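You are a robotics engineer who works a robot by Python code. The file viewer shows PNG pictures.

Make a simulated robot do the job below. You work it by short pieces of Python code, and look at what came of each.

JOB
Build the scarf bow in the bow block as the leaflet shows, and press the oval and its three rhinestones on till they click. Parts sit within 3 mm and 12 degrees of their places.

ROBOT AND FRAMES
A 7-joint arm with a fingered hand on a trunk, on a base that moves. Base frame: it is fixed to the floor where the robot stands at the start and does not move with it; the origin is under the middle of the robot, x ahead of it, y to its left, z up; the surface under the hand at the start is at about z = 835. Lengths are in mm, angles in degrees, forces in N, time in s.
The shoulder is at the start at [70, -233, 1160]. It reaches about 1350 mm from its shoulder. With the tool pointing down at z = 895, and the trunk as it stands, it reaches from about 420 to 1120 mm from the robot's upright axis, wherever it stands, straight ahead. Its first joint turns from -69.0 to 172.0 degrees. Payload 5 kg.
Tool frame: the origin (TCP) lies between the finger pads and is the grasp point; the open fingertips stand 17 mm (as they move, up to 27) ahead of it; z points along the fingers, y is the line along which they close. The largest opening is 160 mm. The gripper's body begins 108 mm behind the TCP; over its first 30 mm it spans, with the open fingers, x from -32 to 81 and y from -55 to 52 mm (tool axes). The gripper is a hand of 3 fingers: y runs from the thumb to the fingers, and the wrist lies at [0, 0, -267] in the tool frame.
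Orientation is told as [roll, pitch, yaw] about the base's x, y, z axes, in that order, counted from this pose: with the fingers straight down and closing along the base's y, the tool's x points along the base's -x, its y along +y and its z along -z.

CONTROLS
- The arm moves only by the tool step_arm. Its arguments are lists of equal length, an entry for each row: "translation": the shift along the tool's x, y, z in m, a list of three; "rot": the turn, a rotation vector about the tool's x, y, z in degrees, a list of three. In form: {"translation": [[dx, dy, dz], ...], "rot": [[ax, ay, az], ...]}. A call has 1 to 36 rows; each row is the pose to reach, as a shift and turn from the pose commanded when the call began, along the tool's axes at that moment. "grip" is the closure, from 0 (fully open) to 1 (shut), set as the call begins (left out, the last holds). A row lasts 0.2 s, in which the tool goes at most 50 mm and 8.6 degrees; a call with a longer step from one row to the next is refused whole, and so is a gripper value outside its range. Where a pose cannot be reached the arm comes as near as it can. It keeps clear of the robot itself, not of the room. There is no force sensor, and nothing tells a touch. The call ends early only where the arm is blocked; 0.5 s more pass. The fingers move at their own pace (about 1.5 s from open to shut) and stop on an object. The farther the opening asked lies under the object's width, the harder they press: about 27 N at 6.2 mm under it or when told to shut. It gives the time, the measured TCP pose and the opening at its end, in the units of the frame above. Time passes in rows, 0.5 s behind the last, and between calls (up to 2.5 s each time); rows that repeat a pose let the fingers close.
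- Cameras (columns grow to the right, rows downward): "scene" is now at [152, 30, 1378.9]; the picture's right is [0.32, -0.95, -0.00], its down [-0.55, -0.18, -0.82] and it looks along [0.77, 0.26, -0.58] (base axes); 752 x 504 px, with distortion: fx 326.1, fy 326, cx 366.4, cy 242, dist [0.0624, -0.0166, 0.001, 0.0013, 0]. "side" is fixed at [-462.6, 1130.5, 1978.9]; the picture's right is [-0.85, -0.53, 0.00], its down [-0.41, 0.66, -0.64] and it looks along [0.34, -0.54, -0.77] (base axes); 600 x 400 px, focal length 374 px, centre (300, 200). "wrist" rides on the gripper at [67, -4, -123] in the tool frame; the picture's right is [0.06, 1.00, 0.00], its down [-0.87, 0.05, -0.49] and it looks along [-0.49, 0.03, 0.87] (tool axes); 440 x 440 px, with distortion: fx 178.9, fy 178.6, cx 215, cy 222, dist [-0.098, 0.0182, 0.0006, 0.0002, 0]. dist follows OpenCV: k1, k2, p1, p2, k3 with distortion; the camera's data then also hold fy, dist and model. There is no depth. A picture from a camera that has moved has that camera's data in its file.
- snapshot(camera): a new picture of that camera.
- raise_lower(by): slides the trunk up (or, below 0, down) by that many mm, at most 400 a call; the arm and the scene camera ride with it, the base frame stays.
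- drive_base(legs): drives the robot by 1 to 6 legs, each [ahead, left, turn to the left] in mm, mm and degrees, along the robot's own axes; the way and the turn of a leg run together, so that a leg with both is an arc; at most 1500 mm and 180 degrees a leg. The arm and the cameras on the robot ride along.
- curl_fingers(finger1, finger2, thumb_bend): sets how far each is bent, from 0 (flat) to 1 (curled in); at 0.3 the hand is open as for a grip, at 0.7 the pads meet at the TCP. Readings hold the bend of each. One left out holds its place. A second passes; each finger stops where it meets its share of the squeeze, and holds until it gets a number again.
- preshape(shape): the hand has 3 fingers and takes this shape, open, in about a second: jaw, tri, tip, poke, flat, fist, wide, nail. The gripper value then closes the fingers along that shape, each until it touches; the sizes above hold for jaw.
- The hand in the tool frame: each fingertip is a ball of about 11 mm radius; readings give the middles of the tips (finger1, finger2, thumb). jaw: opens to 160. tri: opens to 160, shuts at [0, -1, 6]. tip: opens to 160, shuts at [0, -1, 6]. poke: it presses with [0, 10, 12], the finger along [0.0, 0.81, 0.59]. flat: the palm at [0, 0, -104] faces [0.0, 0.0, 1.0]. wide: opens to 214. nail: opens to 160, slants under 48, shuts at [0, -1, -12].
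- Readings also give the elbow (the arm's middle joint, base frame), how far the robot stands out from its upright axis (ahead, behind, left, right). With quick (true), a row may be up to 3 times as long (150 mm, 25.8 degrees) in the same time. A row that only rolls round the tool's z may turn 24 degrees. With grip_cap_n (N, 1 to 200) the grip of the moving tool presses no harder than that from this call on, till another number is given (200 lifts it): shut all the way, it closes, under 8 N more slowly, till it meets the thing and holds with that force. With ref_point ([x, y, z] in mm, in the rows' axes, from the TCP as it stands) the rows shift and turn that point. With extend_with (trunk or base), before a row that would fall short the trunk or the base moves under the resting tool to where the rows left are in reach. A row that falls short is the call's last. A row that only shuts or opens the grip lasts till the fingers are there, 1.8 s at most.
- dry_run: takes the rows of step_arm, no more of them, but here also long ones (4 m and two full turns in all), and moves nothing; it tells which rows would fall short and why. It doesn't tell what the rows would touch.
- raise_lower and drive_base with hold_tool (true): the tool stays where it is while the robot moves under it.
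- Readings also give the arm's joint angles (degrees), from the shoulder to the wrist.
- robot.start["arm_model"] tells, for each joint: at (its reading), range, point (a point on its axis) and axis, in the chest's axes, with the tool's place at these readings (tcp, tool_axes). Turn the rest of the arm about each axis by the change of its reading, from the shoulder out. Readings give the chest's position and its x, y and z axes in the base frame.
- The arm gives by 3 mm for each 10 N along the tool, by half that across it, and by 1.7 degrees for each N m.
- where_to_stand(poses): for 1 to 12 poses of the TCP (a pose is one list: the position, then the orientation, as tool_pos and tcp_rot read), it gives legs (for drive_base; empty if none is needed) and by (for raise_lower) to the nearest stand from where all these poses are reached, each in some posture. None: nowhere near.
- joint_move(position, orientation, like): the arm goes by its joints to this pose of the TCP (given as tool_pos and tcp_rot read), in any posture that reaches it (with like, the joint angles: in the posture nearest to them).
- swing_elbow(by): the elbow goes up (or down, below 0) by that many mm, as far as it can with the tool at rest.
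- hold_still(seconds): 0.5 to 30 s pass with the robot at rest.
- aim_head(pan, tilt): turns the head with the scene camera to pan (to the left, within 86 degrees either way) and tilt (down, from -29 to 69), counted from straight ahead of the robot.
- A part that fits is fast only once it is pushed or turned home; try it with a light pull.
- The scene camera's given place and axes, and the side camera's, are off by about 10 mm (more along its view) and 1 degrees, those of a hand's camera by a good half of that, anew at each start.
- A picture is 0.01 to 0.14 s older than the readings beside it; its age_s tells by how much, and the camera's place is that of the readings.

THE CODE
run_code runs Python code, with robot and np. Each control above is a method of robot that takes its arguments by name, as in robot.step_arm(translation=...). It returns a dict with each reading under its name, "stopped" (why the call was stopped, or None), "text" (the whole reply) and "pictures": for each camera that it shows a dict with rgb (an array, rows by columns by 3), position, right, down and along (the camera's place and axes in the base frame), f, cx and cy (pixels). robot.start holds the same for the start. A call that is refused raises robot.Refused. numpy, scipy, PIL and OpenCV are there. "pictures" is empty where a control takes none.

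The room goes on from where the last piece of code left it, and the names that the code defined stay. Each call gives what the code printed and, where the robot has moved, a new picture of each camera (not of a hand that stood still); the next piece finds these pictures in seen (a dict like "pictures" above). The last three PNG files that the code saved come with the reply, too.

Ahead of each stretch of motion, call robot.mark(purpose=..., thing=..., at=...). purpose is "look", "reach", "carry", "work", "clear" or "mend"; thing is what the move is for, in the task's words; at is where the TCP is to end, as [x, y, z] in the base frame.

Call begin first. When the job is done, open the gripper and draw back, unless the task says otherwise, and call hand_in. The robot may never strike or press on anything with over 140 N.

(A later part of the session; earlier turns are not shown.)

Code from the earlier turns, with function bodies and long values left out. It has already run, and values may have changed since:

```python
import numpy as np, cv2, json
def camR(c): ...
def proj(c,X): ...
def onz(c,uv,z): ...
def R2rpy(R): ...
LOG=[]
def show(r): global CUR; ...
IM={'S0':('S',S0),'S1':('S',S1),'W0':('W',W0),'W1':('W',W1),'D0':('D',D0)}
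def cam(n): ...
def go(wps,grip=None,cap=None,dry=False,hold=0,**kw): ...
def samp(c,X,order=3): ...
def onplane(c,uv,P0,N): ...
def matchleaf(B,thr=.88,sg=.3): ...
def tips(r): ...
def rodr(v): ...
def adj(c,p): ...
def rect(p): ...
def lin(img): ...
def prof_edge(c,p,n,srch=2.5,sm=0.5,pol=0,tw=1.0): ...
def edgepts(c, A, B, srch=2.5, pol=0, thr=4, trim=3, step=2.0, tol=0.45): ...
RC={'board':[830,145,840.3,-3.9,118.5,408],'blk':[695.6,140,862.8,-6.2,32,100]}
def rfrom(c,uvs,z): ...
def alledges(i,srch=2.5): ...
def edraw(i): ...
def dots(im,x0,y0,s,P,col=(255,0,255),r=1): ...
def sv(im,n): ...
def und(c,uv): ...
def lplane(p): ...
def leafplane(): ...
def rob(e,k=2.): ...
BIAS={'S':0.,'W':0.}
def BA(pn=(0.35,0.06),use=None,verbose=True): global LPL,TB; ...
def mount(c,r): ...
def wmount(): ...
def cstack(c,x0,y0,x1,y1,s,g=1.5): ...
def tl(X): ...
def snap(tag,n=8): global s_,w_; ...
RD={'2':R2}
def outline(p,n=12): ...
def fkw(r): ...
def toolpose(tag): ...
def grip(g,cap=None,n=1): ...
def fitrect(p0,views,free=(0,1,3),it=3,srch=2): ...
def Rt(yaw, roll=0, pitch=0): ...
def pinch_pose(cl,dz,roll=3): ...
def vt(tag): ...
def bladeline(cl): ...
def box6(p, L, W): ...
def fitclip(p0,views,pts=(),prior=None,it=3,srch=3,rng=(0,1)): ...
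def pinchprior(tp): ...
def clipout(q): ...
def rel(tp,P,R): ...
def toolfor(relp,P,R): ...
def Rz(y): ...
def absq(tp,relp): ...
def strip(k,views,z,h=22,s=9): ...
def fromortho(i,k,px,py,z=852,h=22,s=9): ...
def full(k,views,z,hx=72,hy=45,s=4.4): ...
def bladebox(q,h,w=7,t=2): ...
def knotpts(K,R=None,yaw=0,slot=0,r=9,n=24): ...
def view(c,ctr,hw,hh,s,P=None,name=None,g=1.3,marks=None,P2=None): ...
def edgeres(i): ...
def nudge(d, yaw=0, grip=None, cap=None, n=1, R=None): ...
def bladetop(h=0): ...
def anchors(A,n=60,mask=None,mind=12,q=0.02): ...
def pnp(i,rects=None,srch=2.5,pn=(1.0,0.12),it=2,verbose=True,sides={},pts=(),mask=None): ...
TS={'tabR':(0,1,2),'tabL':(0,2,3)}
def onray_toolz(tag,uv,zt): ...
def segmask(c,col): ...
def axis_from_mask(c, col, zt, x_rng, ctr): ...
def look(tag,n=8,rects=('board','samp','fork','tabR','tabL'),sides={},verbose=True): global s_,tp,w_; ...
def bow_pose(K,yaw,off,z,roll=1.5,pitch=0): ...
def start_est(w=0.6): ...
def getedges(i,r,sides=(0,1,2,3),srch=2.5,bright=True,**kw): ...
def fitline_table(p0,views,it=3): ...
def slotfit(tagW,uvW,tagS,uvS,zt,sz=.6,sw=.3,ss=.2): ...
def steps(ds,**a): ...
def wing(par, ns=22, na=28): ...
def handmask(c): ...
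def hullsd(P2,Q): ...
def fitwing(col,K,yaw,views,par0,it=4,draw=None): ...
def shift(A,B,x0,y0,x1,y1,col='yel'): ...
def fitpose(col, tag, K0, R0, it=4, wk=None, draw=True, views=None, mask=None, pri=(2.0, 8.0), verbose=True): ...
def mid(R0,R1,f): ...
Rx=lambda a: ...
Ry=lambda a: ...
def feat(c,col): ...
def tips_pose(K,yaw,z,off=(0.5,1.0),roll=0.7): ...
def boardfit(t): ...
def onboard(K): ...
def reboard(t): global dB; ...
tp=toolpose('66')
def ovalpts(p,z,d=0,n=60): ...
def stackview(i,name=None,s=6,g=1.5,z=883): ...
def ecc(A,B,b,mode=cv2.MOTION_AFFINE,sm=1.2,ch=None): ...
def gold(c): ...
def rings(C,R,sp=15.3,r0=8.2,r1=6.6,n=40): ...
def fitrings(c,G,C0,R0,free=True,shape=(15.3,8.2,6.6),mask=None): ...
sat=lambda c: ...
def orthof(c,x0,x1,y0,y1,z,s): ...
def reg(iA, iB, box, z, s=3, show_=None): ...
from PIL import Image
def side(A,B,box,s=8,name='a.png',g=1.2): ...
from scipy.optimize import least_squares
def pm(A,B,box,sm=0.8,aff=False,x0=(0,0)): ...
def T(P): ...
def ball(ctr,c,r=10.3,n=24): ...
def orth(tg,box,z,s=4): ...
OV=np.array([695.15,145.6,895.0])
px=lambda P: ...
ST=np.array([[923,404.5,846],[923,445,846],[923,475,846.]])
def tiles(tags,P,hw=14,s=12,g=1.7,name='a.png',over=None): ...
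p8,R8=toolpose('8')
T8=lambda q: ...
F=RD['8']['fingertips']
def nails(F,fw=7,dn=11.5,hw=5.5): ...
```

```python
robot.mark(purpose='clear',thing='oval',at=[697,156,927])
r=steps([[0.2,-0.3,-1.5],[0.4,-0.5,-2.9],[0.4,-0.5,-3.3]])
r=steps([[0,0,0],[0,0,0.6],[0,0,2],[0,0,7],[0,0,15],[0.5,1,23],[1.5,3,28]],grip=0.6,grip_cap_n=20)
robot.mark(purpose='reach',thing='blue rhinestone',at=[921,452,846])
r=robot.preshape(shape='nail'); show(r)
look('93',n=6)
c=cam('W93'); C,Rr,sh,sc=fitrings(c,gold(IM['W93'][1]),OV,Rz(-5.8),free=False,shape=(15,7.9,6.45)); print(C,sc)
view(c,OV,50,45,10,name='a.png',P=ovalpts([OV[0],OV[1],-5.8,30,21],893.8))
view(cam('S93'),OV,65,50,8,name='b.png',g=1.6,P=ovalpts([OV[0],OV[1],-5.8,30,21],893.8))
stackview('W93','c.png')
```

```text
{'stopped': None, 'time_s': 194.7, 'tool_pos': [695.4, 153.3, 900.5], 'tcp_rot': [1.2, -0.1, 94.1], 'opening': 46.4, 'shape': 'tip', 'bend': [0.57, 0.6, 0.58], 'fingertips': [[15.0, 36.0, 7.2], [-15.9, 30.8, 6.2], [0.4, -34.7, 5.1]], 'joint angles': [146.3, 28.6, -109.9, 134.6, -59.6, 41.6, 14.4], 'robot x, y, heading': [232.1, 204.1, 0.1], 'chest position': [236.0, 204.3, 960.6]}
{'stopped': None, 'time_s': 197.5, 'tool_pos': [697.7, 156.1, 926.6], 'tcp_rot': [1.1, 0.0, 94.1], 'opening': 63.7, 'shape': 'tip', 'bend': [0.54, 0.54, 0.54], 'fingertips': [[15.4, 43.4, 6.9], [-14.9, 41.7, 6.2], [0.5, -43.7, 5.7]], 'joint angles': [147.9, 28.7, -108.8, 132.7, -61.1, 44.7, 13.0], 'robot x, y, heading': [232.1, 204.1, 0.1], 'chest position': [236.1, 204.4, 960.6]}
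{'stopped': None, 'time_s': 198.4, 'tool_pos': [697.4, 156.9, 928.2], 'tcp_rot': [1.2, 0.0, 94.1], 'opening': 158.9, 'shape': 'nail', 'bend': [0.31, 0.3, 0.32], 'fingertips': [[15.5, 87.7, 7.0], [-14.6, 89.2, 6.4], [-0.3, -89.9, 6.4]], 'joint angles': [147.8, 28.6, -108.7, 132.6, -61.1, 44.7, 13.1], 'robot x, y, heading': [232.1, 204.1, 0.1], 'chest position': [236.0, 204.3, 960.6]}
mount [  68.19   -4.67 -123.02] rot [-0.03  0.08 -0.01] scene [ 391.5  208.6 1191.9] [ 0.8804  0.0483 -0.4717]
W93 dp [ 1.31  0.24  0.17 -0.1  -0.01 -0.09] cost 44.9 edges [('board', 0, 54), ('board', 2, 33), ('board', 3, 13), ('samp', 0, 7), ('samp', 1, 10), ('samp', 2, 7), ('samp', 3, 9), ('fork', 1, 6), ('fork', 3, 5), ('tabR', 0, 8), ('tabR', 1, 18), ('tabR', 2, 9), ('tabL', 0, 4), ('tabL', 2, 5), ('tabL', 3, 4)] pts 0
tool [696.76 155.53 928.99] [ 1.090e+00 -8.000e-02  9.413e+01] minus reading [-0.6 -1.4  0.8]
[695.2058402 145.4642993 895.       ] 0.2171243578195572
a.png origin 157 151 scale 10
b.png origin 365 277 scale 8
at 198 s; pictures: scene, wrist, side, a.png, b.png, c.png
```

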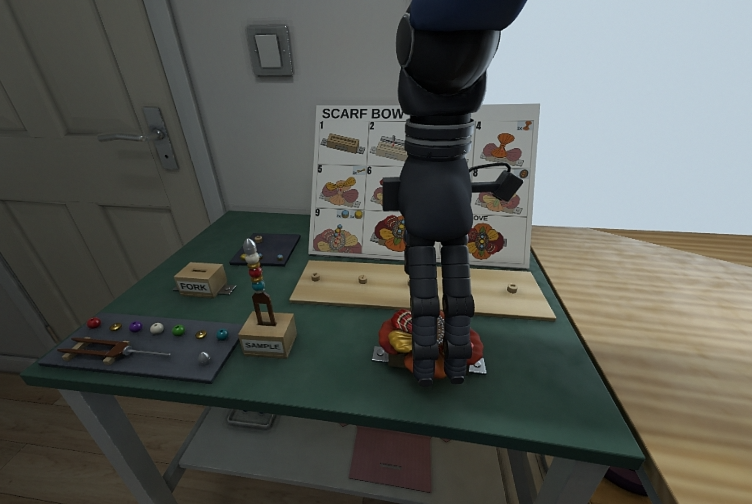

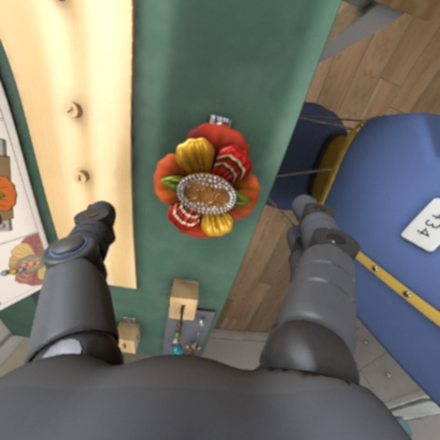

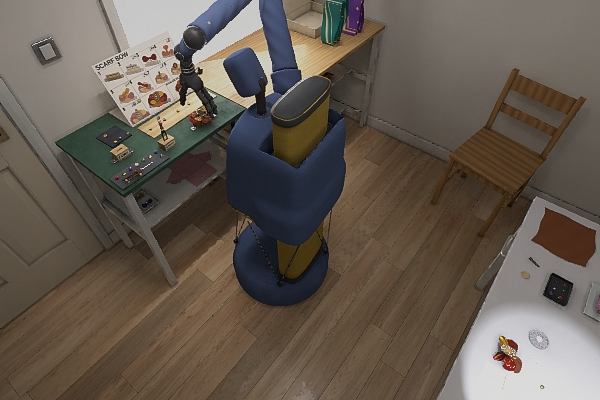

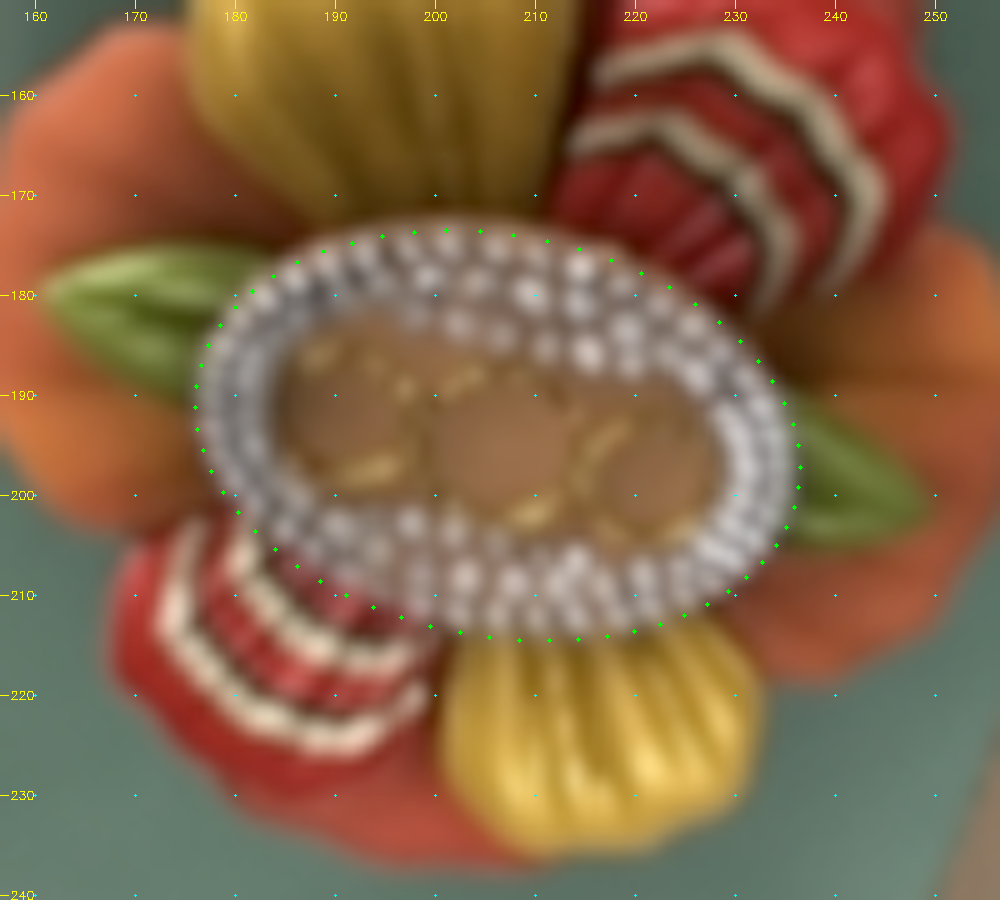

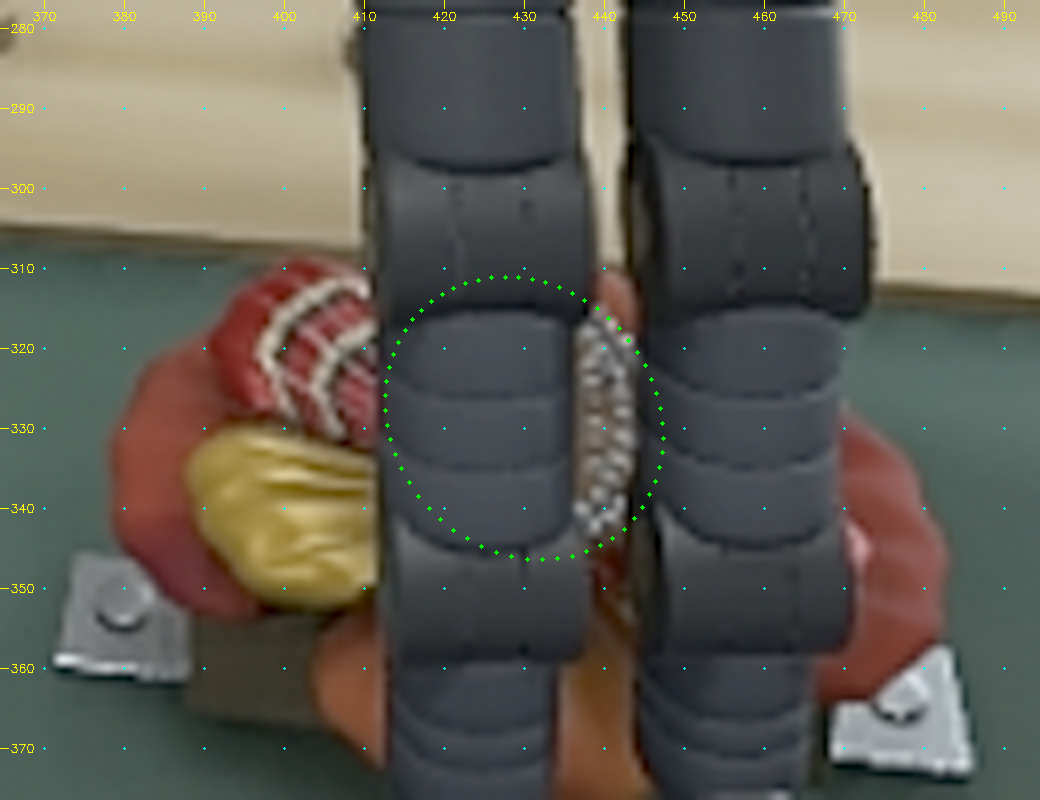

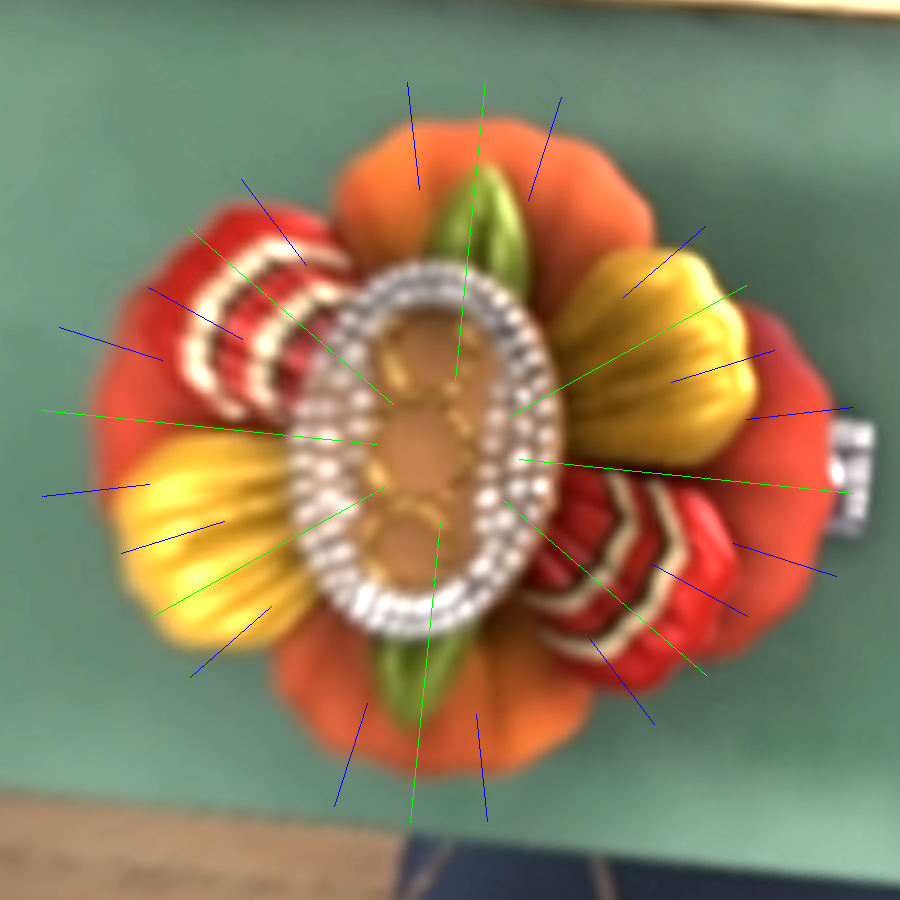

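```python
SOFF=np.array([7.5,-1.3,0.])
def stone_pose(S,yaw,z,roll=0.0):
    R=Rt(yaw,roll,0); p=np.array([S[0],S[1],0])-R@SOFF; p[2]=z; return p,R
p1,R1=stone_pose(ST[1],110,868)
wps=[([795,250,938],Rt(99)),([900,425,912],Rt(108)),(p1+[-1,-2,14],R1),(p1,R1)]
go(wps,start=tp,dry=True)
r=go(wps,start=tp,grip=0.915,cap=20,v=40,rnd=30)
PR=('board','samp','fork','pad')
look('94',rects=('board','samp','fork'))
print(tp[0]-p1)
c=cam('W94')
view(c,ST[1],100,100,5,name='a.png',g=1.6,P=np.vstack([np.linspace(rect(RC['pad'])[i],rect(RC['pad'])[(i+1)%4],25) for i in range(4)]+[ST]),P2=np.vstack([ball(T(q),c) for q in CUR['fingertips']]))
```

```text
13 rows: every row is in reach
fingertips at the last pose, as now bent (base frame): [[842.0, 408.0, 859.0], [830.0, 436.0, 859.0], [1004.0, 483.0, 860.0]]
13 rows
{'stopped': None, 'time_s': 202.1, 'tool_pos': [918.3, 451.0, 866.6], 'tcp_rot': [-0.1, 0.1, 109.9], 'opening': 13.1, 'shape': 'nail', 'bend': [0.72, 0.72, 0.57], 'fingertips': [[15.0, 17.4, -12.6], [-15.6, 17.1, -10.7], [-0.2, -19.0, -13.2]], 'joint angles': [135.2, -6.1, -117.8, 89.5, -56.5, 44.9, -11.9], 'robot x, y, heading': [232.1, 204.1, 0.1], 'chest position': [237.4, 205.8, 959.0]}
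mount [  67.21   -5.21 -122.87] rot [ 0.03  0.03 -0.  ] scene [ 392.9  211.4 1191.5] [ 0.8798  0.0472 -0.4729]
W94 dp [ 1.37  1.32  0.47  0.    0.02 -0.07] cost 15.8 edges [('board', 0, 11), ('board', 2, 7), ('board', 3, 60), ('samp', 2, 18), ('samp', 3, 11), ('fork', 0, 13), ('fork', 1, 5), ('fork', 2, 19), ('fork', 3, 13)] pts 0
tool [917.59 451.42 867.45] [-1.4000e-01  7.0000e-02  1.0996e+02] minus reading [-0.7  0.4  0.8]
[-1.62104075 -0.18019137 -0.55363908]
a.png origin 101 103 scale 5
at 202 s; pictures: scene, wrist, side, a.png
```

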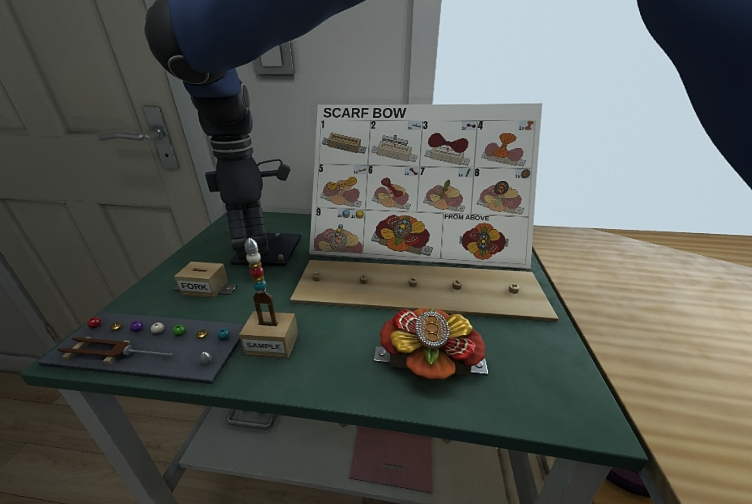

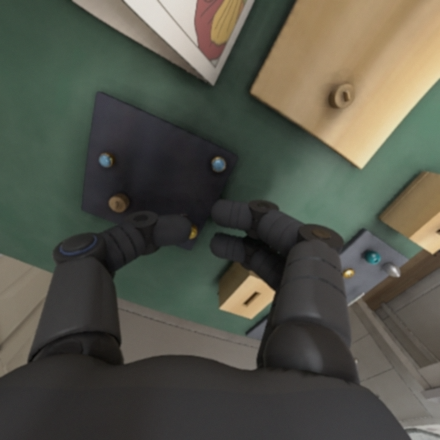

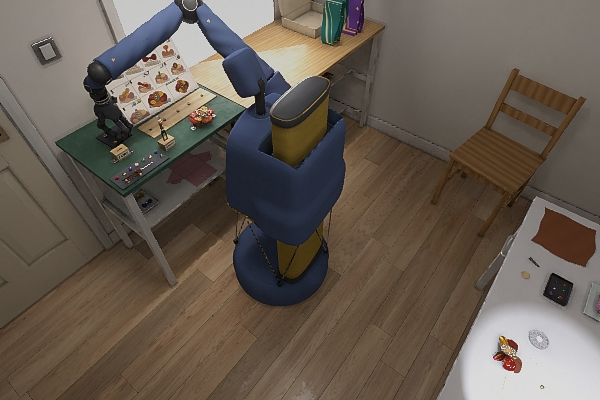

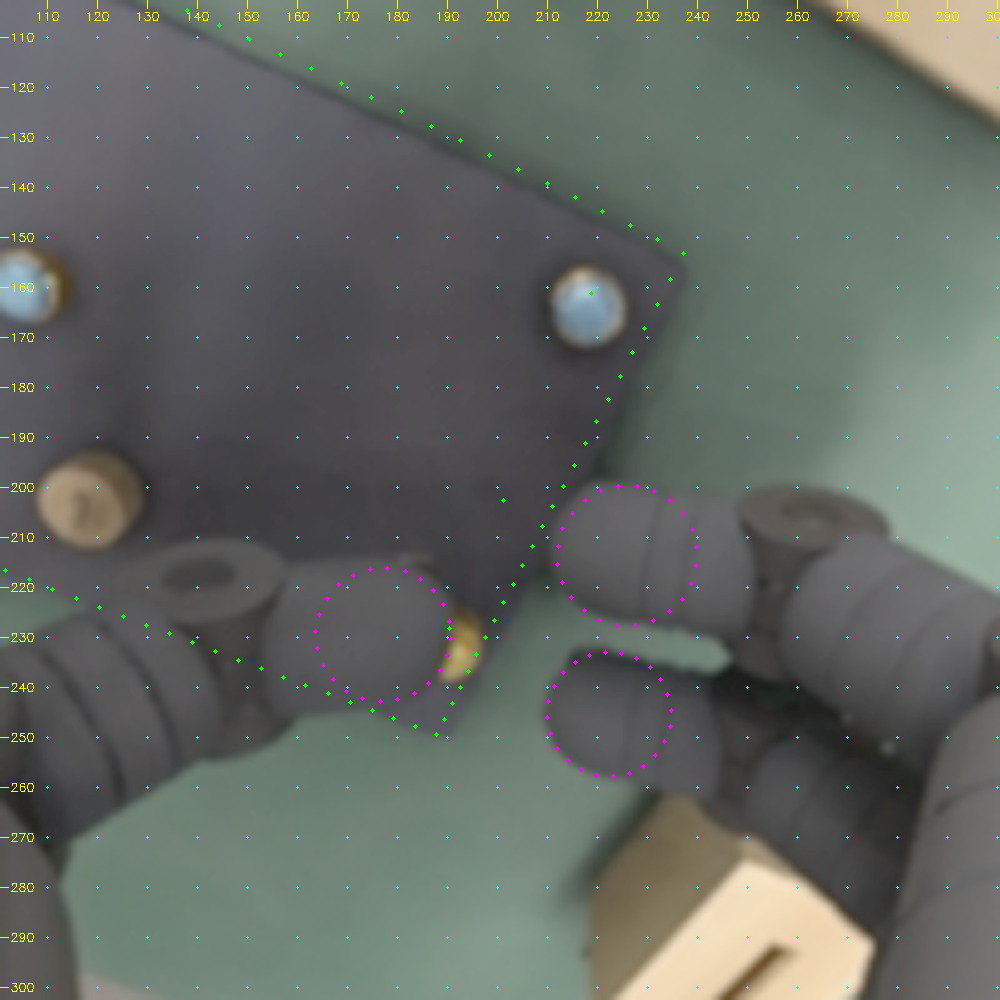

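```python
c=cam('W94'); B2=onz(c,np.array([105.5,160.]),848); print(B2)
tags=[t for t in ('S15','S60','S71','S72','S73','S74','S75','S76','S77','S78','S85','S93','S94') if t in IM]
ims=[]
for tg in tags:
    f=IM[tg][1]['f32'][225:273,222:308]
    im=cv2.resize((255*np.clip(f/200,0,1)**(1/1.7)).astype(np.uint8),None,fx=4,fy=4,interpolation=cv2.INTER_CUBIC); cv2.putText(im,tg,(3,14),0,.5,(255,255,0),1); ims.append(im)
while len(ims)%4: ims.append(ims[0]*0)
Image.fromarray(np.vstack([np.hstack(ims[i:i+4]) for i in range(0,len(ims),4)])).save('a.png')
Image.fromarray(np.hstack([(255*np.clip(IM[t][1]['f32'][60:300,80:340]/255,0,1)**(1/1.4)).astype(np.uint8) for t in('W73','W74','W75','W76')])).resize((1560,360)).save('b.png')
```

```text
[1011.0763425   438.48752761  848.        ]
at 202 s; pictures: a.png, b.png
```

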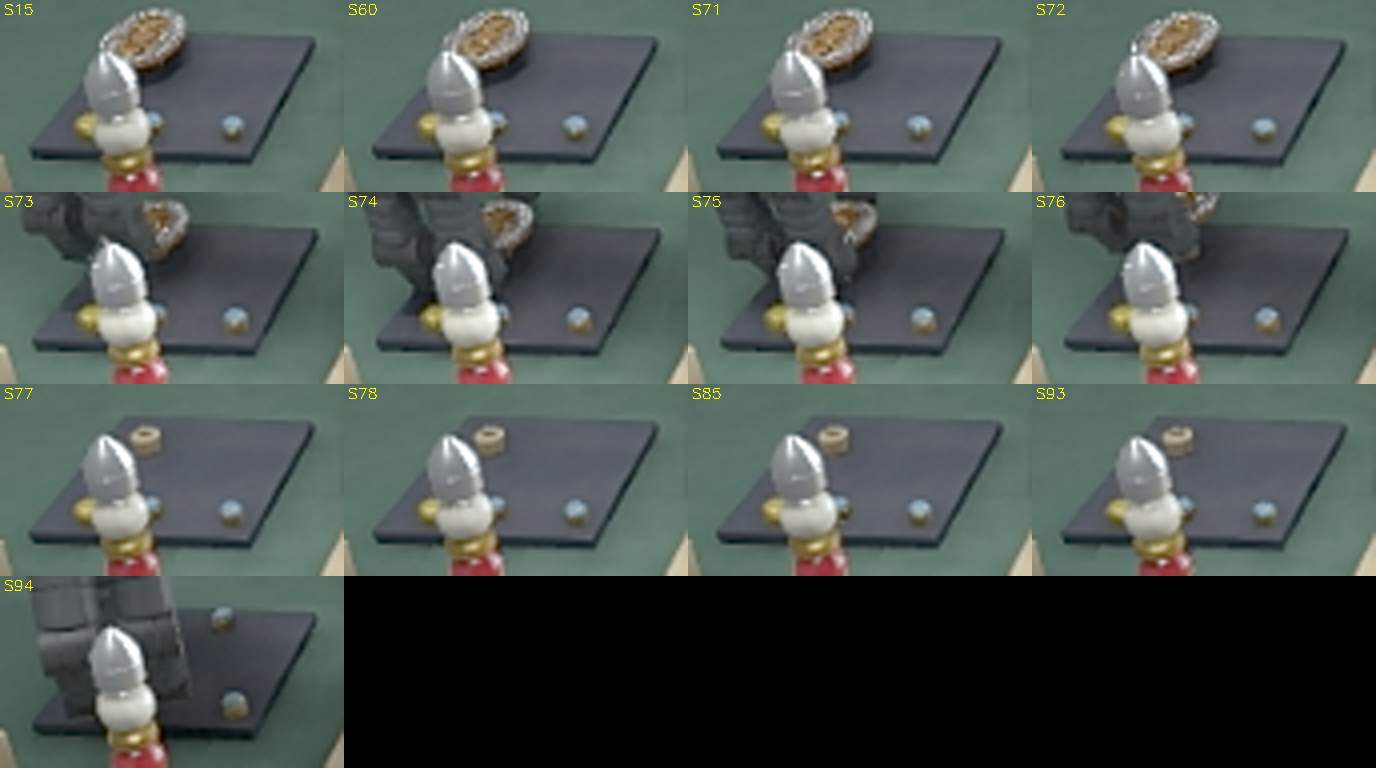

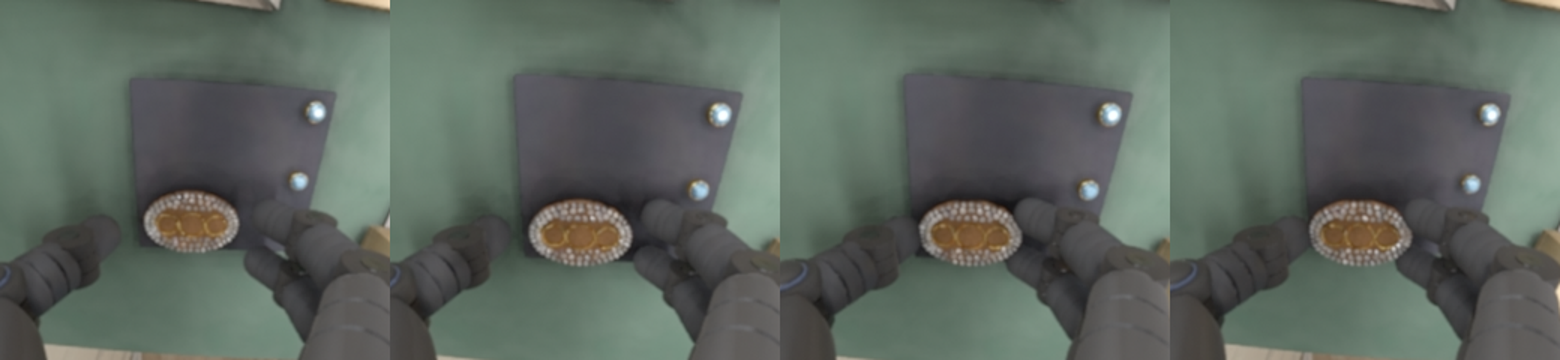

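```python
print(BIAS)
c=cam('W94')
for nm,uv in(('c0',(189,250)),('c1',(238.5,155.5)),('c2',(99,91.5))):
    print(nm,[np.round(onz(c,np.array(uv,float),z),1) for z in(841,843)])
view(c,[970,440,843],95,95,5,name='a.png',g=1.9,P=np.vstack([np.linspace(rect(RC['pad'])[i],rect(RC['pad'])[(i+1)%4],25) for i in range(4)]))
view(cam('S93'),[970,440,843],45,28,11,name='b.png',g=1.9,P=np.vstack([np.linspace(rect(RC['pad'])[i],rect(RC['pad'])[(i+1)%4],15) for i in range(4)]))
view(cam('W15'),[970,440,843],65,65,7,name='c.png',g=1.5,P=np.vstack([np.linspace(rect(RC['pad'])[i],rect(RC['pad'])[(i+1)%4],25) for i in range(4)]))
```

```text
{'S': np.float64(-0.10900927994525655), 'W': np.float64(-0.2447613987174603)}
c0 [array([914.5, 506.1, 841. ]), array([914.8, 504.5, 843. ])]
c1 [array([909.1, 394.6, 841. ]), array([909.4, 394.4, 843. ])]
c2 [array([1027.2,  390.9,  841. ]), array([1026.1,  390.7,  843. ])]
a.png origin 59 83 scale 5
b.png origin 225 220 scale 11
c.png origin 275 212 scale 7
at 202 s; pictures: a.png, b.png, c.png
```

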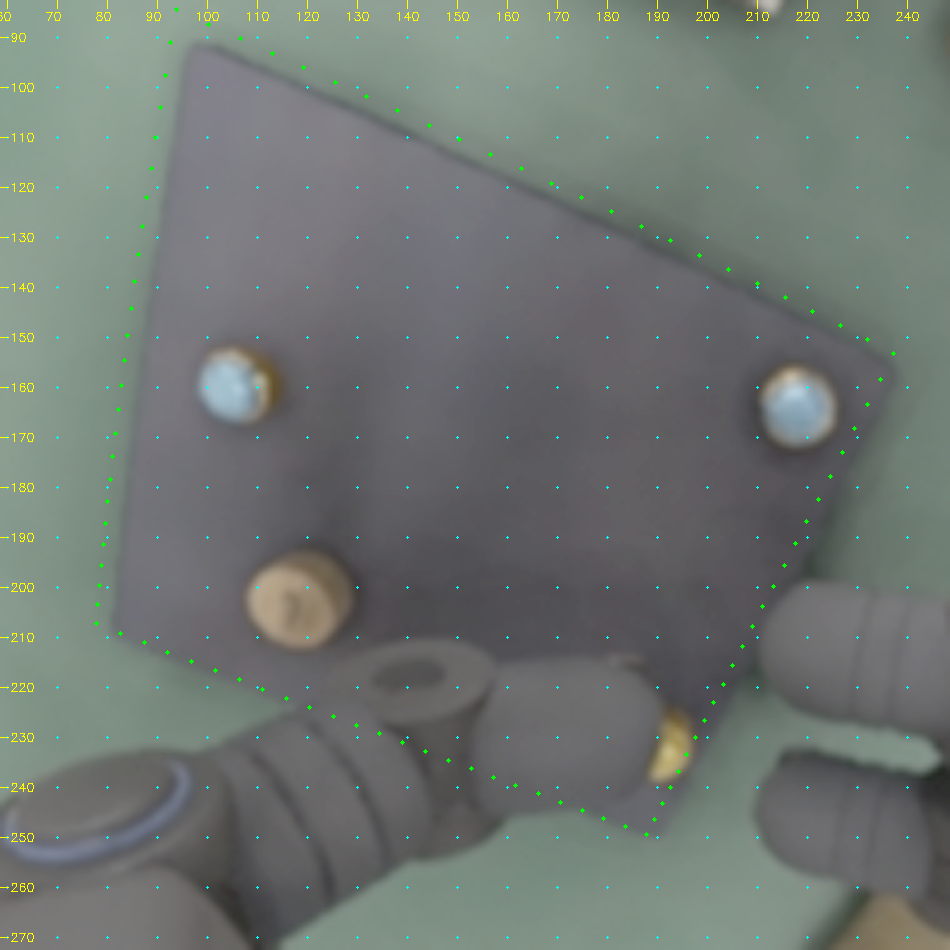

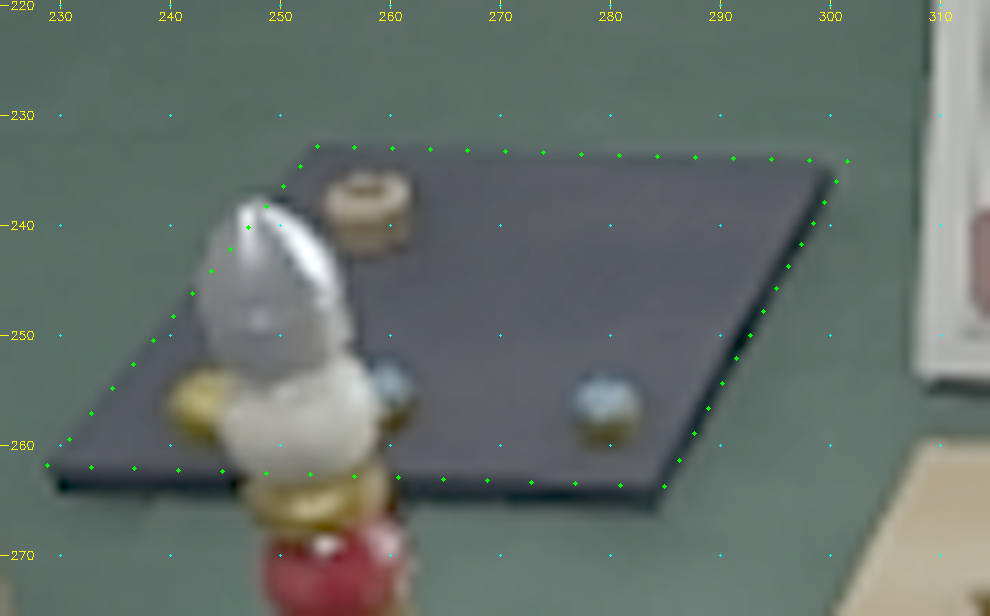

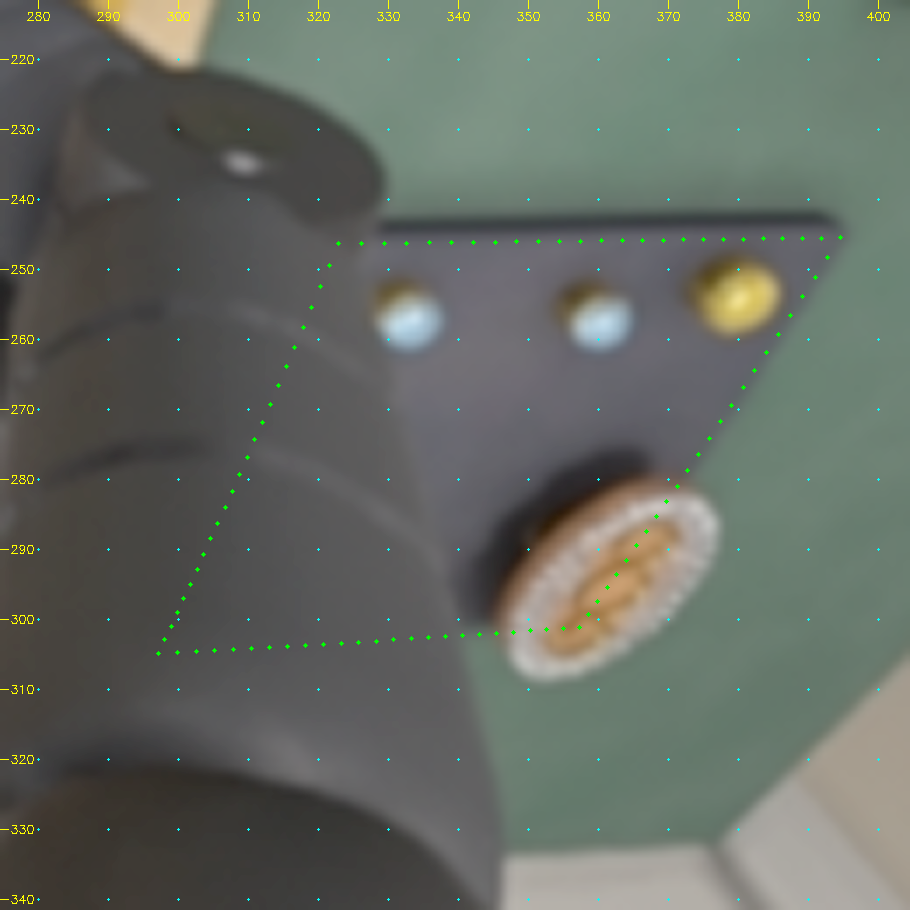

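```python
def fitrect2(p0,views,free=(0,1,2,3,4,5),it=3,srch=2.5,thr=2):
    p=np.array(p0,float)
    for k in range(it):
        E=[]
        for i,sides in views:
            c=cam(i); Q=rect(p)
            for sd,pol in sides:
                e=edgepts(c,Q[sd],Q[(sd+1)%4],srch if k==0 else 1.3,pol,thr=thr,trim=2.5,step=1.5)
                if len(e): E.append((c,sd,np.c_[und(c,e),np.ones(len(e))],-pol*BIAS.get(i[0],0),i))
        def f(x,ret=False):
            q=p.copy(); q[list(free)]=x; r=[]; o=[]
            for c,sd,u,b,i in E:
                Q=(rect(q)-c['position'])@camR(c).T; n=np.cross(Q[sd],Q[(sd+1)%4]); n/=np.hypot(n[0],n[1]); e=u@n*c['f']+b; r.append(rob(e/.25)/np.sqrt(max(1,len(u)/2.5))); o.append((i,sd,len(u),round(e.mean(),2)))
            return o if ret else np.concatenate(r)
        s=least_squares(f,p[list(free)]); p[list(free)]=s.x
    print('fit',np.round(p,2),'cost',round(2*s.cost,1),f(s.x,True)); return p
# sides: 0 near, 1 right, 2 far, 3 left
p0=[970.3,447.6,842.5,-2.3,117.3,110.5]
V=[('W94',((0,1),(1,1),(2,1),(3,1))),('S93',((0,-1),(2,1),(3,1),(1,-1))),('S78',((0,-1),(2,1),(3,1),(1,-1))),('S94',((2,1),(1,-1),(0,-1))),('W15',((0,-1),(3,1))),('W16',((0,-1),(3,1),(1,-1)))]
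pA=fitrect2(p0,V); pB=fitrect2(p0,[V[0]]+V[4:]); pC=fitrect2(p0,V[:4])
```

```text
fit [970.32 446.55 844.52  -2.16 119.78 109.93] cost 58.4 [('W94', 0, 38, np.float64(-0.15)), ('W94', 1, 49, np.float64(0.31)), ('W94', 2, 59, np.float64(-0.07)), ('W94', 3, 29, np.float64(0.31)), ('S93', 0, 26, np.float64(-0.04)), ('S93', 2, 28, np.float64(0.18)), ('S93', 3, 13, np.float64(-0.03)), ('S93', 1, 19, np.float64(-0.38)), ('S78', 0, 26, np.float64(-0.05)), ('S78', 2, 28, np.float64(0.17)), ('S78', 3, 13, np.float64(-0.01)), ('S78', 1, 19, np.float64(-0.4)), ('S94', 2, 19, np.float64(0.07)), ('S94', 1, 19, np.float64(-0.38)), ('S94', 0, 19, np.float64(-0.19)), ('W15', 0, 43, np.float64(0.16)), ('W15', 3, 27, np.float64(-0.07)), ('W16', 0, 46, np.float64(0.14)), ('W16', 3, 35, np.float64(-0.38)), ('W16', 1, 7, np.float64(0.06))]
fit [970.44 446.73 844.14  -2.22 119.87 110.5 ] cost 23.9 [('W94', 0, 37, np.float64(-0.02)), ('W94', 1, 50, np.float64(0.2)), ('W94', 2, 59, np.float64(0.01)), ('W94', 3, 30, np.float64(0.17)), ('W15', 0, 43, np.float64(0.02)), ('W15', 3, 27, np.float64(-0.02)), ('W16', 0, 47, np.float64(-0.03)), ('W16', 3, 35, np.float64(-0.26)), ('W16', 1, 7, np.float64(-0.26))]
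fit [970.21 446.44 844.98  -2.21 119.34 109.83] cost 34.5 [('W94', 0, 38, np.float64(-0.12)), ('W94', 1, 49, np.float64(0.29)), ('W94', 2, 59, np.float64(-0.0)), ('W94', 3, 30, np.float64(0.12)), ('S93', 0, 26, np.float64(0.19)), ('S93', 2, 28, np.float64(0.06)), ('S93', 3, 13, np.float64(-0.12)), ('S93', 1, 19, np.float64(-0.28)), ('S78', 0, 26, np.float64(0.18)), ('S78', 2, 28, np.float64(0.06)), ('S78', 3, 13, np.float64(-0.12)), ('S78', 1, 19, np.float64(-0.3)), ('S94', 2, 19, np.float64(-0.05)), ('S94', 1, 19, np.float64(-0.28)), ('S94', 0, 19, np.float64(0.03))]
at 202 s; pictures: none, as the robot has not moved
```

```python
RC['pad']=np.array([970.35,446.6,844.2,-2.2,119.9,110.1]); PZ=844.2
for tg in('73','74','76'):
    pnp('W'+tg,['board','samp','fork','pad'],srch=4,it=3,sides=TS); print(np.round(toolpose(tg)[0]-RD[tg]['tool_pos'],1))
pnp('W94',['board','samp','fork','pad'],srch=2,it=2,sides=TS); tp=toolpose('94'); print(tp[0],R2rpy(tp[1]))
from scipy.spatial import ConvexHull
def stonepts(S,sh,n=28,R=np.eye(3)):
    r,hc,H,rt=sh; a=np.linspace(0,2*np.pi,n,endpoint=False); U=np.c_[np.cos(a),np.sin(a),0*a]
    return np.array(S)+np.r_[U*r,U*r+[0,0,hc],U*rt+[0,0,H]]@R.T
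def outline(c,P):
    uv=proj(c,P); return P[ConvexHull(uv).vertices]
def over(k,c):
    return [(stonepts([*ST[k,:2],PZ],SH[k]),(255,0,0))]
ST=np.array([[923,406.5,PZ],[923,446,PZ],[923,476,PZ]]); SH=[(6,5.5,8,3),(6,5.5,8,3),(7.25,5.5,8.5,3.5)]
tiles(['W15','W16','W74','W94'],ST+[0,0,4],name='a.png',s=11,over=over)
```

```text
W73 dp [ 1.25 -0.19  1.46 -0.14  0.03 -0.1 ] cost 32.1 edges [('board', 2, 5), ('board', 3, 60), ('fork', 0, 22), ('fork', 1, 14), ('pad', 0, 38), ('pad', 1, 37), ('pad', 2, 39), ('pad', 3, 24)] pts 0
[-0.5  0.2  0.9]
W74 dp [ 0.62 -0.45 -0.04 -0.14  0.09 -0.18] cost 39.1 edges [('board', 2, 4), ('board', 3, 49), ('fork', 0, 24), ('fork', 1, 15), ('fork', 2, 10), ('fork', 3, 8), ('pad', 0, 37), ('pad', 1, 17), ('pad', 2, 41), ('pad', 3, 14)] pts 0
[-2.1 -0.6  2.8]
W76 dp [ 1.39 -0.36  0.81 -0.17 -0.07 -0.16] cost 53.8 edges [('board', 2, 5), ('board', 3, 59), ('fork', 0, 22), ('fork', 1, 15), ('fork', 2, 11), ('fork', 3, 7), ('pad', 0, 37), ('pad', 1, 38), ('pad', 2, 30), ('pad', 3, 13)] pts 0
[-1.8 -0.4  1. ]
W94 dp [ 1.27  1.29  0.56  0.    0.06 -0.06] cost 26.8 edges [('board', 0, 11), ('board', 2, 7), ('board', 3, 60), ('samp', 2, 18), ('samp', 3, 11), ('fork', 0, 13), ('fork', 1, 5), ('fork', 2, 19), ('fork', 3, 13), ('pad', 0, 31), ('pad', 1, 49), ('pad', 2, 57), ('pad', 3, 28)] pts 0
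[917.59239192 451.45367767 867.35635955] [-1.06591861e-01  6.76839619e-02  1.09964541e+02]
at 202 s; pictures: a.png
```

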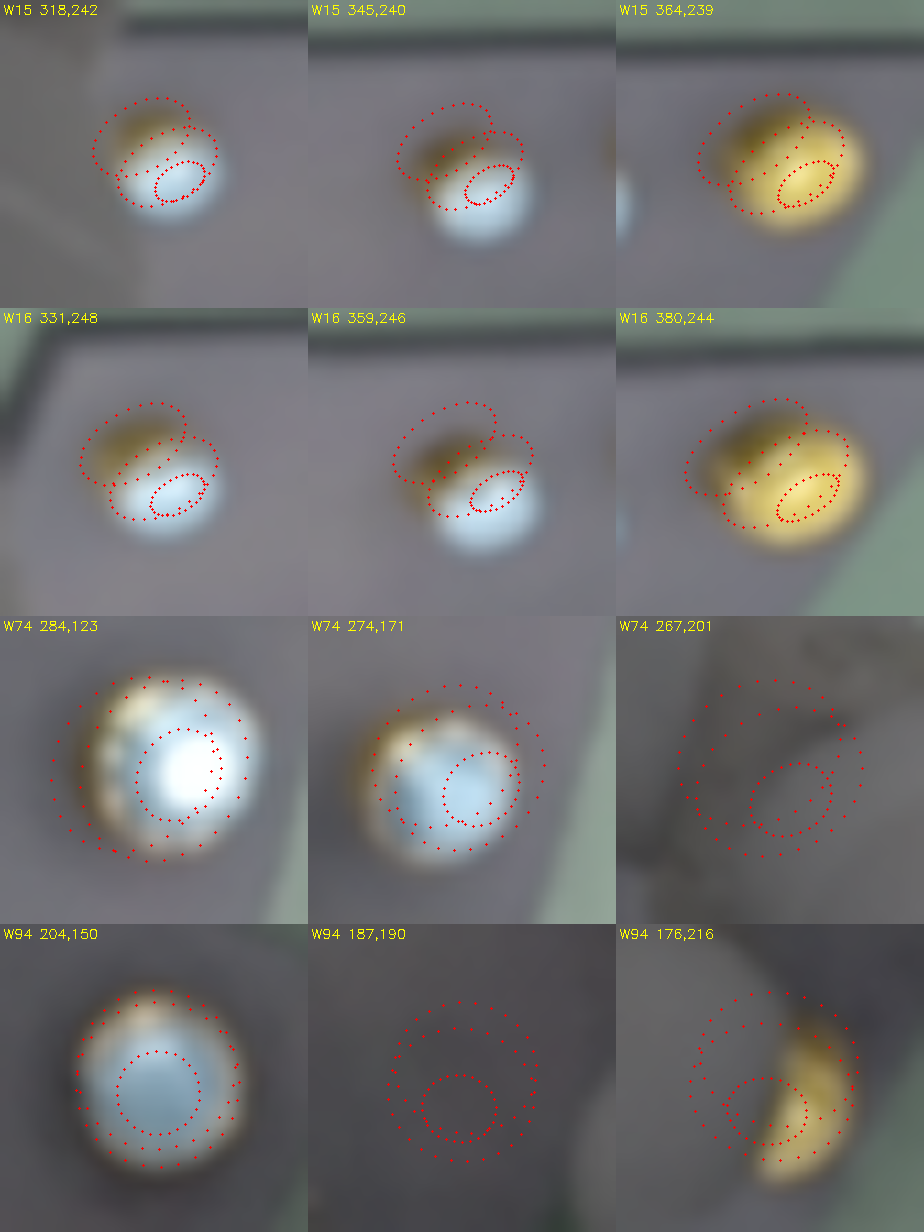

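```python
def circ(r,z,n=24):
    a=np.linspace(0,2*np.pi,n,endpoint=False); return np.c_[r*np.cos(a),r*np.sin(a),z+0*a]
def sparts(sh):
    r0,r,hc,rd,H=sh
    dome=np.vstack([circ(rd*np.cos(t),hc+(H-hc)*np.sin(t)) for t in np.radians([0,20,40,60,80])])
    return [np.r_[circ(r0,0),circ(r,hc)],circ(r,hc),dome]
def softmask(uv,X,Y,sg):
    h=ConvexHull(uv).equations; d=(h[:,0,None]*X.ravel()+h[:,1,None]*Y.ravel()+h[:,2,None]).max(0).reshape(X.shape)
    return np.clip(.5-d/sg,0,1)
def srender(c,S,sh,box,off=(0,0),blur=.9,R=np.eye(3),ss=2):
    Y,X=np.mgrid[box[1]*ss:box[3]*ss,box[0]*ss:box[2]*ss]; X=(X+.5)/ss-.5; Y=(Y+.5)/ss-.5
    M=[softmask(proj(c,np.array(S)+P@R.T)+off,X,Y,1/ss) for P in sparts(sh)]
    L=[M[0]*(1-M[1])*(1-M[2]),M[1]*(1-M[2]),M[2]]
    return [cv2.GaussianBlur(cv2.resize(l.astype(np.float32),None,fx=1/ss,fy=1/ss,interpolation=cv2.INTER_AREA),(0,0),blur) for l in L]
def sres(tg,S,sh,box,off=(0,0),blur=.9,R=np.eye(3),mask=None,ret=False):
    L=srender(cam(tg),S,sh,box,off,blur,R); I=(IM[tg][1]['f32'][box[1]:box[3],box[0]:box[2]]/255.)**2.2
    h,w=L[0].shape; yy,xx=np.mgrid[:h,:w]; xx=(xx-w/2)/w; yy=(yy-h/2)/h; bg=1-sum(L)
    A=np.stack([bg,bg*xx,bg*yy,L[0],L[1],L[1]*xx,L[1]*yy,L[2],L[2]*xx,L[2]*yy],-1).reshape(-1,10); b=I.reshape(-1,3)
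    W=1/(b.mean(1)+.03)**.6*(1 if mask is None else mask.ravel())
    x=np.linalg.solve((A*W[:,None]).T@(A*W[:,None])+1e-4*np.eye(10),(A*W[:,None]).T@(b*W[:,None]))
    if ret: return I,(A@x).reshape(h,w,3)
    return ((A@x-b)*W[:,None]).ravel()
def sbox(tg,S,hw): 
    u=np.round(proj(cam(tg),np.array(S)+[0,0,5])).astype(int); return (u[0]-hw,u[1]-hw,u[0]+hw+1,u[1]+hw+1)
S0=np.array([[922.5,406.8,PZ],[926.5,447.5,PZ],[1011.3,438.5,PZ]])
obs=[('W15',1,8),('W16',0,8),('W16',1,8),('W73',0,10),('W73',1,9),('W74',0,10),('W74',1,9),('W76',0,10),('W76',1,9),('W94',0,10),('W94',2,10)]
BX=[sbox(t,S0[k],h) for t,k,h in obs]; tg_=sorted({o[0] for o in obs})
def f(x):
    sh=x[:5]; S=S0.copy(); S[:,:2]+=x[5:11].reshape(3,2); of=x[11:-1].reshape(-1,2)
    return np.concatenate([sres(t,S[k],sh,b,of[tg_.index(t)],x[-1])/.03/4 for (t,k,h),b in zip(obs,BX)]+[of.ravel()/.3])
x0=np.r_[5.5,6,5.5,5,9.5,np.zeros(6+2*len(tg_))+.01,.9]
s_=least_squares(f,x0,diff_step=None,x_scale=1,jac='2-point',loss='soft_l1',max_nfev=25,method='trf') if False else None
def lm(f,x0,h=.05,it=15,lam=1e-2):
    x=np.array(x0,float); r=f(x)
    for _ in range(it):
        J=np.stack([(f(x+h*e)-f(x-h*e))/(2*h) for e in np.eye(len(x))],1); H=J.T@J; g=J.T@r
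        for _ in range(8):
            d=-np.linalg.solve(H+lam*np.diag(np.diag(H))+1e-9*np.eye(len(x)),g)
            try: r2=f(x+d)
            except Exception: lam*=5; continue
            if r2@r2<r@r: x=x+d; r=r2; lam/=3; break
            lam*=5
        else: break
        if np.abs(d).max()<.01: break
    return x,r@r
x,cst=lm(f,x0); print(np.round(x,2),cst)
SB=x[:5].copy(); Sf=S0.copy(); Sf[:,:2]+=x[5:11].reshape(3,2); print(Sf)
ims=[]
for (t,k,h),b in zip(obs,BX):
    I,Mo=sres(t,Sf[k],SB,b,x[11:-1].reshape(-1,2)[tg_.index(t)],x[-1],ret=True)
    ims.append(np.vstack([cv2.resize((255*np.clip(q,0,1)**(1/3.)).astype(np.uint8),(130,130),interpolation=cv2.INTER_CUBIC) for q in(I,Mo)]))
Image.fromarray(np.hstack(ims)).save('a.png')
```

```text
[ 4.410e+00  5.460e+00  7.060e+00  2.930e+00  1.173e+01  7.300e-01
 -4.200e-01 -2.500e-01 -3.300e-01 -2.180e+00 -7.900e-01  7.000e-02
 -5.900e-01  1.000e-02 -4.700e-01 -1.200e-01 -1.100e-01  2.400e-01
  1.000e-01 -2.400e-01  1.000e-01 -2.200e-01 -4.000e-01  1.020e+00] 3470.1619072076905
[[ 923.23134159  406.37857916  844.2       ]
 [ 926.24794983  447.16586619  844.2       ]
 [1009.11927402  437.7095465   844.2       ]]
at 202 s; pictures: a.png
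```

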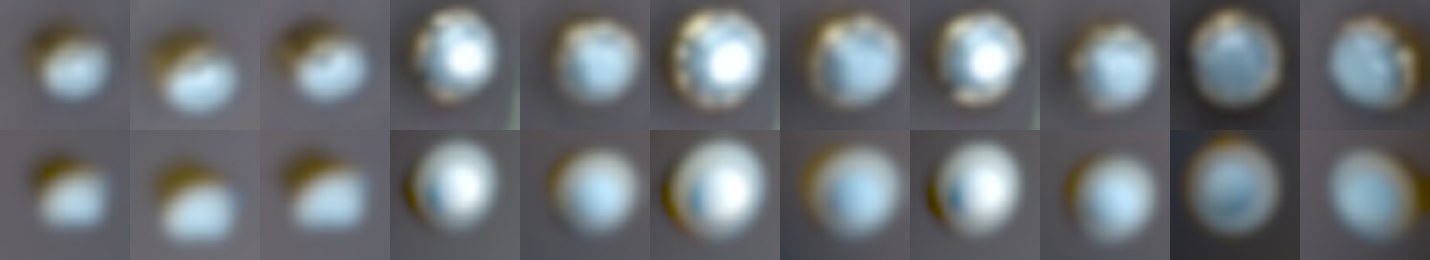

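```python
SB=np.array([5.3,5.5,6.8,4.8,10.7]); SY=np.array([6.8,7.0,7.0,6.2,11.5])
B1=Sf[0].copy(); B2=Sf[2].copy()
p1,R1=stone_pose(B1,125,858.5)
robot.mark(purpose='reach',thing='blue rhinestone',at=(p1+[0.7,0,-13.6]).tolist())
r=go([(p1+[0,3,5],R1),(p1,R1)],start=tp,grip=0.95,v=22,w=6,rnd=8)
look('95',rects=PR)
print(tp[0]-p1)
c=cam('W95')
view(c,B1+[0,0,5],45,45,11,name='a.png',g=1.8,P=np.vstack([B1+P for P in sparts(SB)[:2]]),P2=np.vstack([ball(T(q),c) for q in CUR['fingertips']]+[T(nails(CUR['fingertips'],6))]))
```

```text
6 rows
{'stopped': None, 'time_s': 203.7, 'tool_pos': [919.4, 413.8, 856.7], 'tcp_rot': [0.2, 0.0, 125.0], 'opening': 8.5, 'shape': 'nail', 'bend': [0.73, 0.73, 0.59], 'fingertips': [[15.3, 14.8, -11.2], [-14.8, 13.0, -12.4], [0.8, -16.3, -13.9]], 'joint angles': [136.6, -3.4, -120.6, 93.9, -53.0, 44.3, -25.9], 'robot x, y, heading': [232.2, 204.1, 0.1], 'chest position': [237.4, 205.7, 959.0]}
mount [  66.07   -3.96 -124.81] rot [-0.19  0.06  0.03] scene [ 393.   211.4 1191.5] [ 0.8798  0.0472 -0.4729]
W95 dp [ 1.26  0.62  1.01  0.11  0.18 -0.18] cost 51.6 edges [('board', 0, 15), ('board', 2, 18), ('board', 3, 44), ('samp', 0, 23), ('samp', 1, 7), ('samp', 2, 28), ('samp', 3, 7), ('fork', 0, 17), ('fork', 1, 13), ('fork', 2, 17), ('fork', 3, 12), ('pad', 0, 30), ('pad', 1, 37), ('pad', 2, 53), ('pad', 3, 29)] pts 0
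tool [917.42 413.3  858.3 ] [  0.19   0.3  125.25] minus reading [-2.  -0.5  1.6]
[-0.44711915  1.52328265 -0.2001574 ]
a.png origin 158 162 scale 11
at 204 s; pictures: scene, wrist, side, a.png
```

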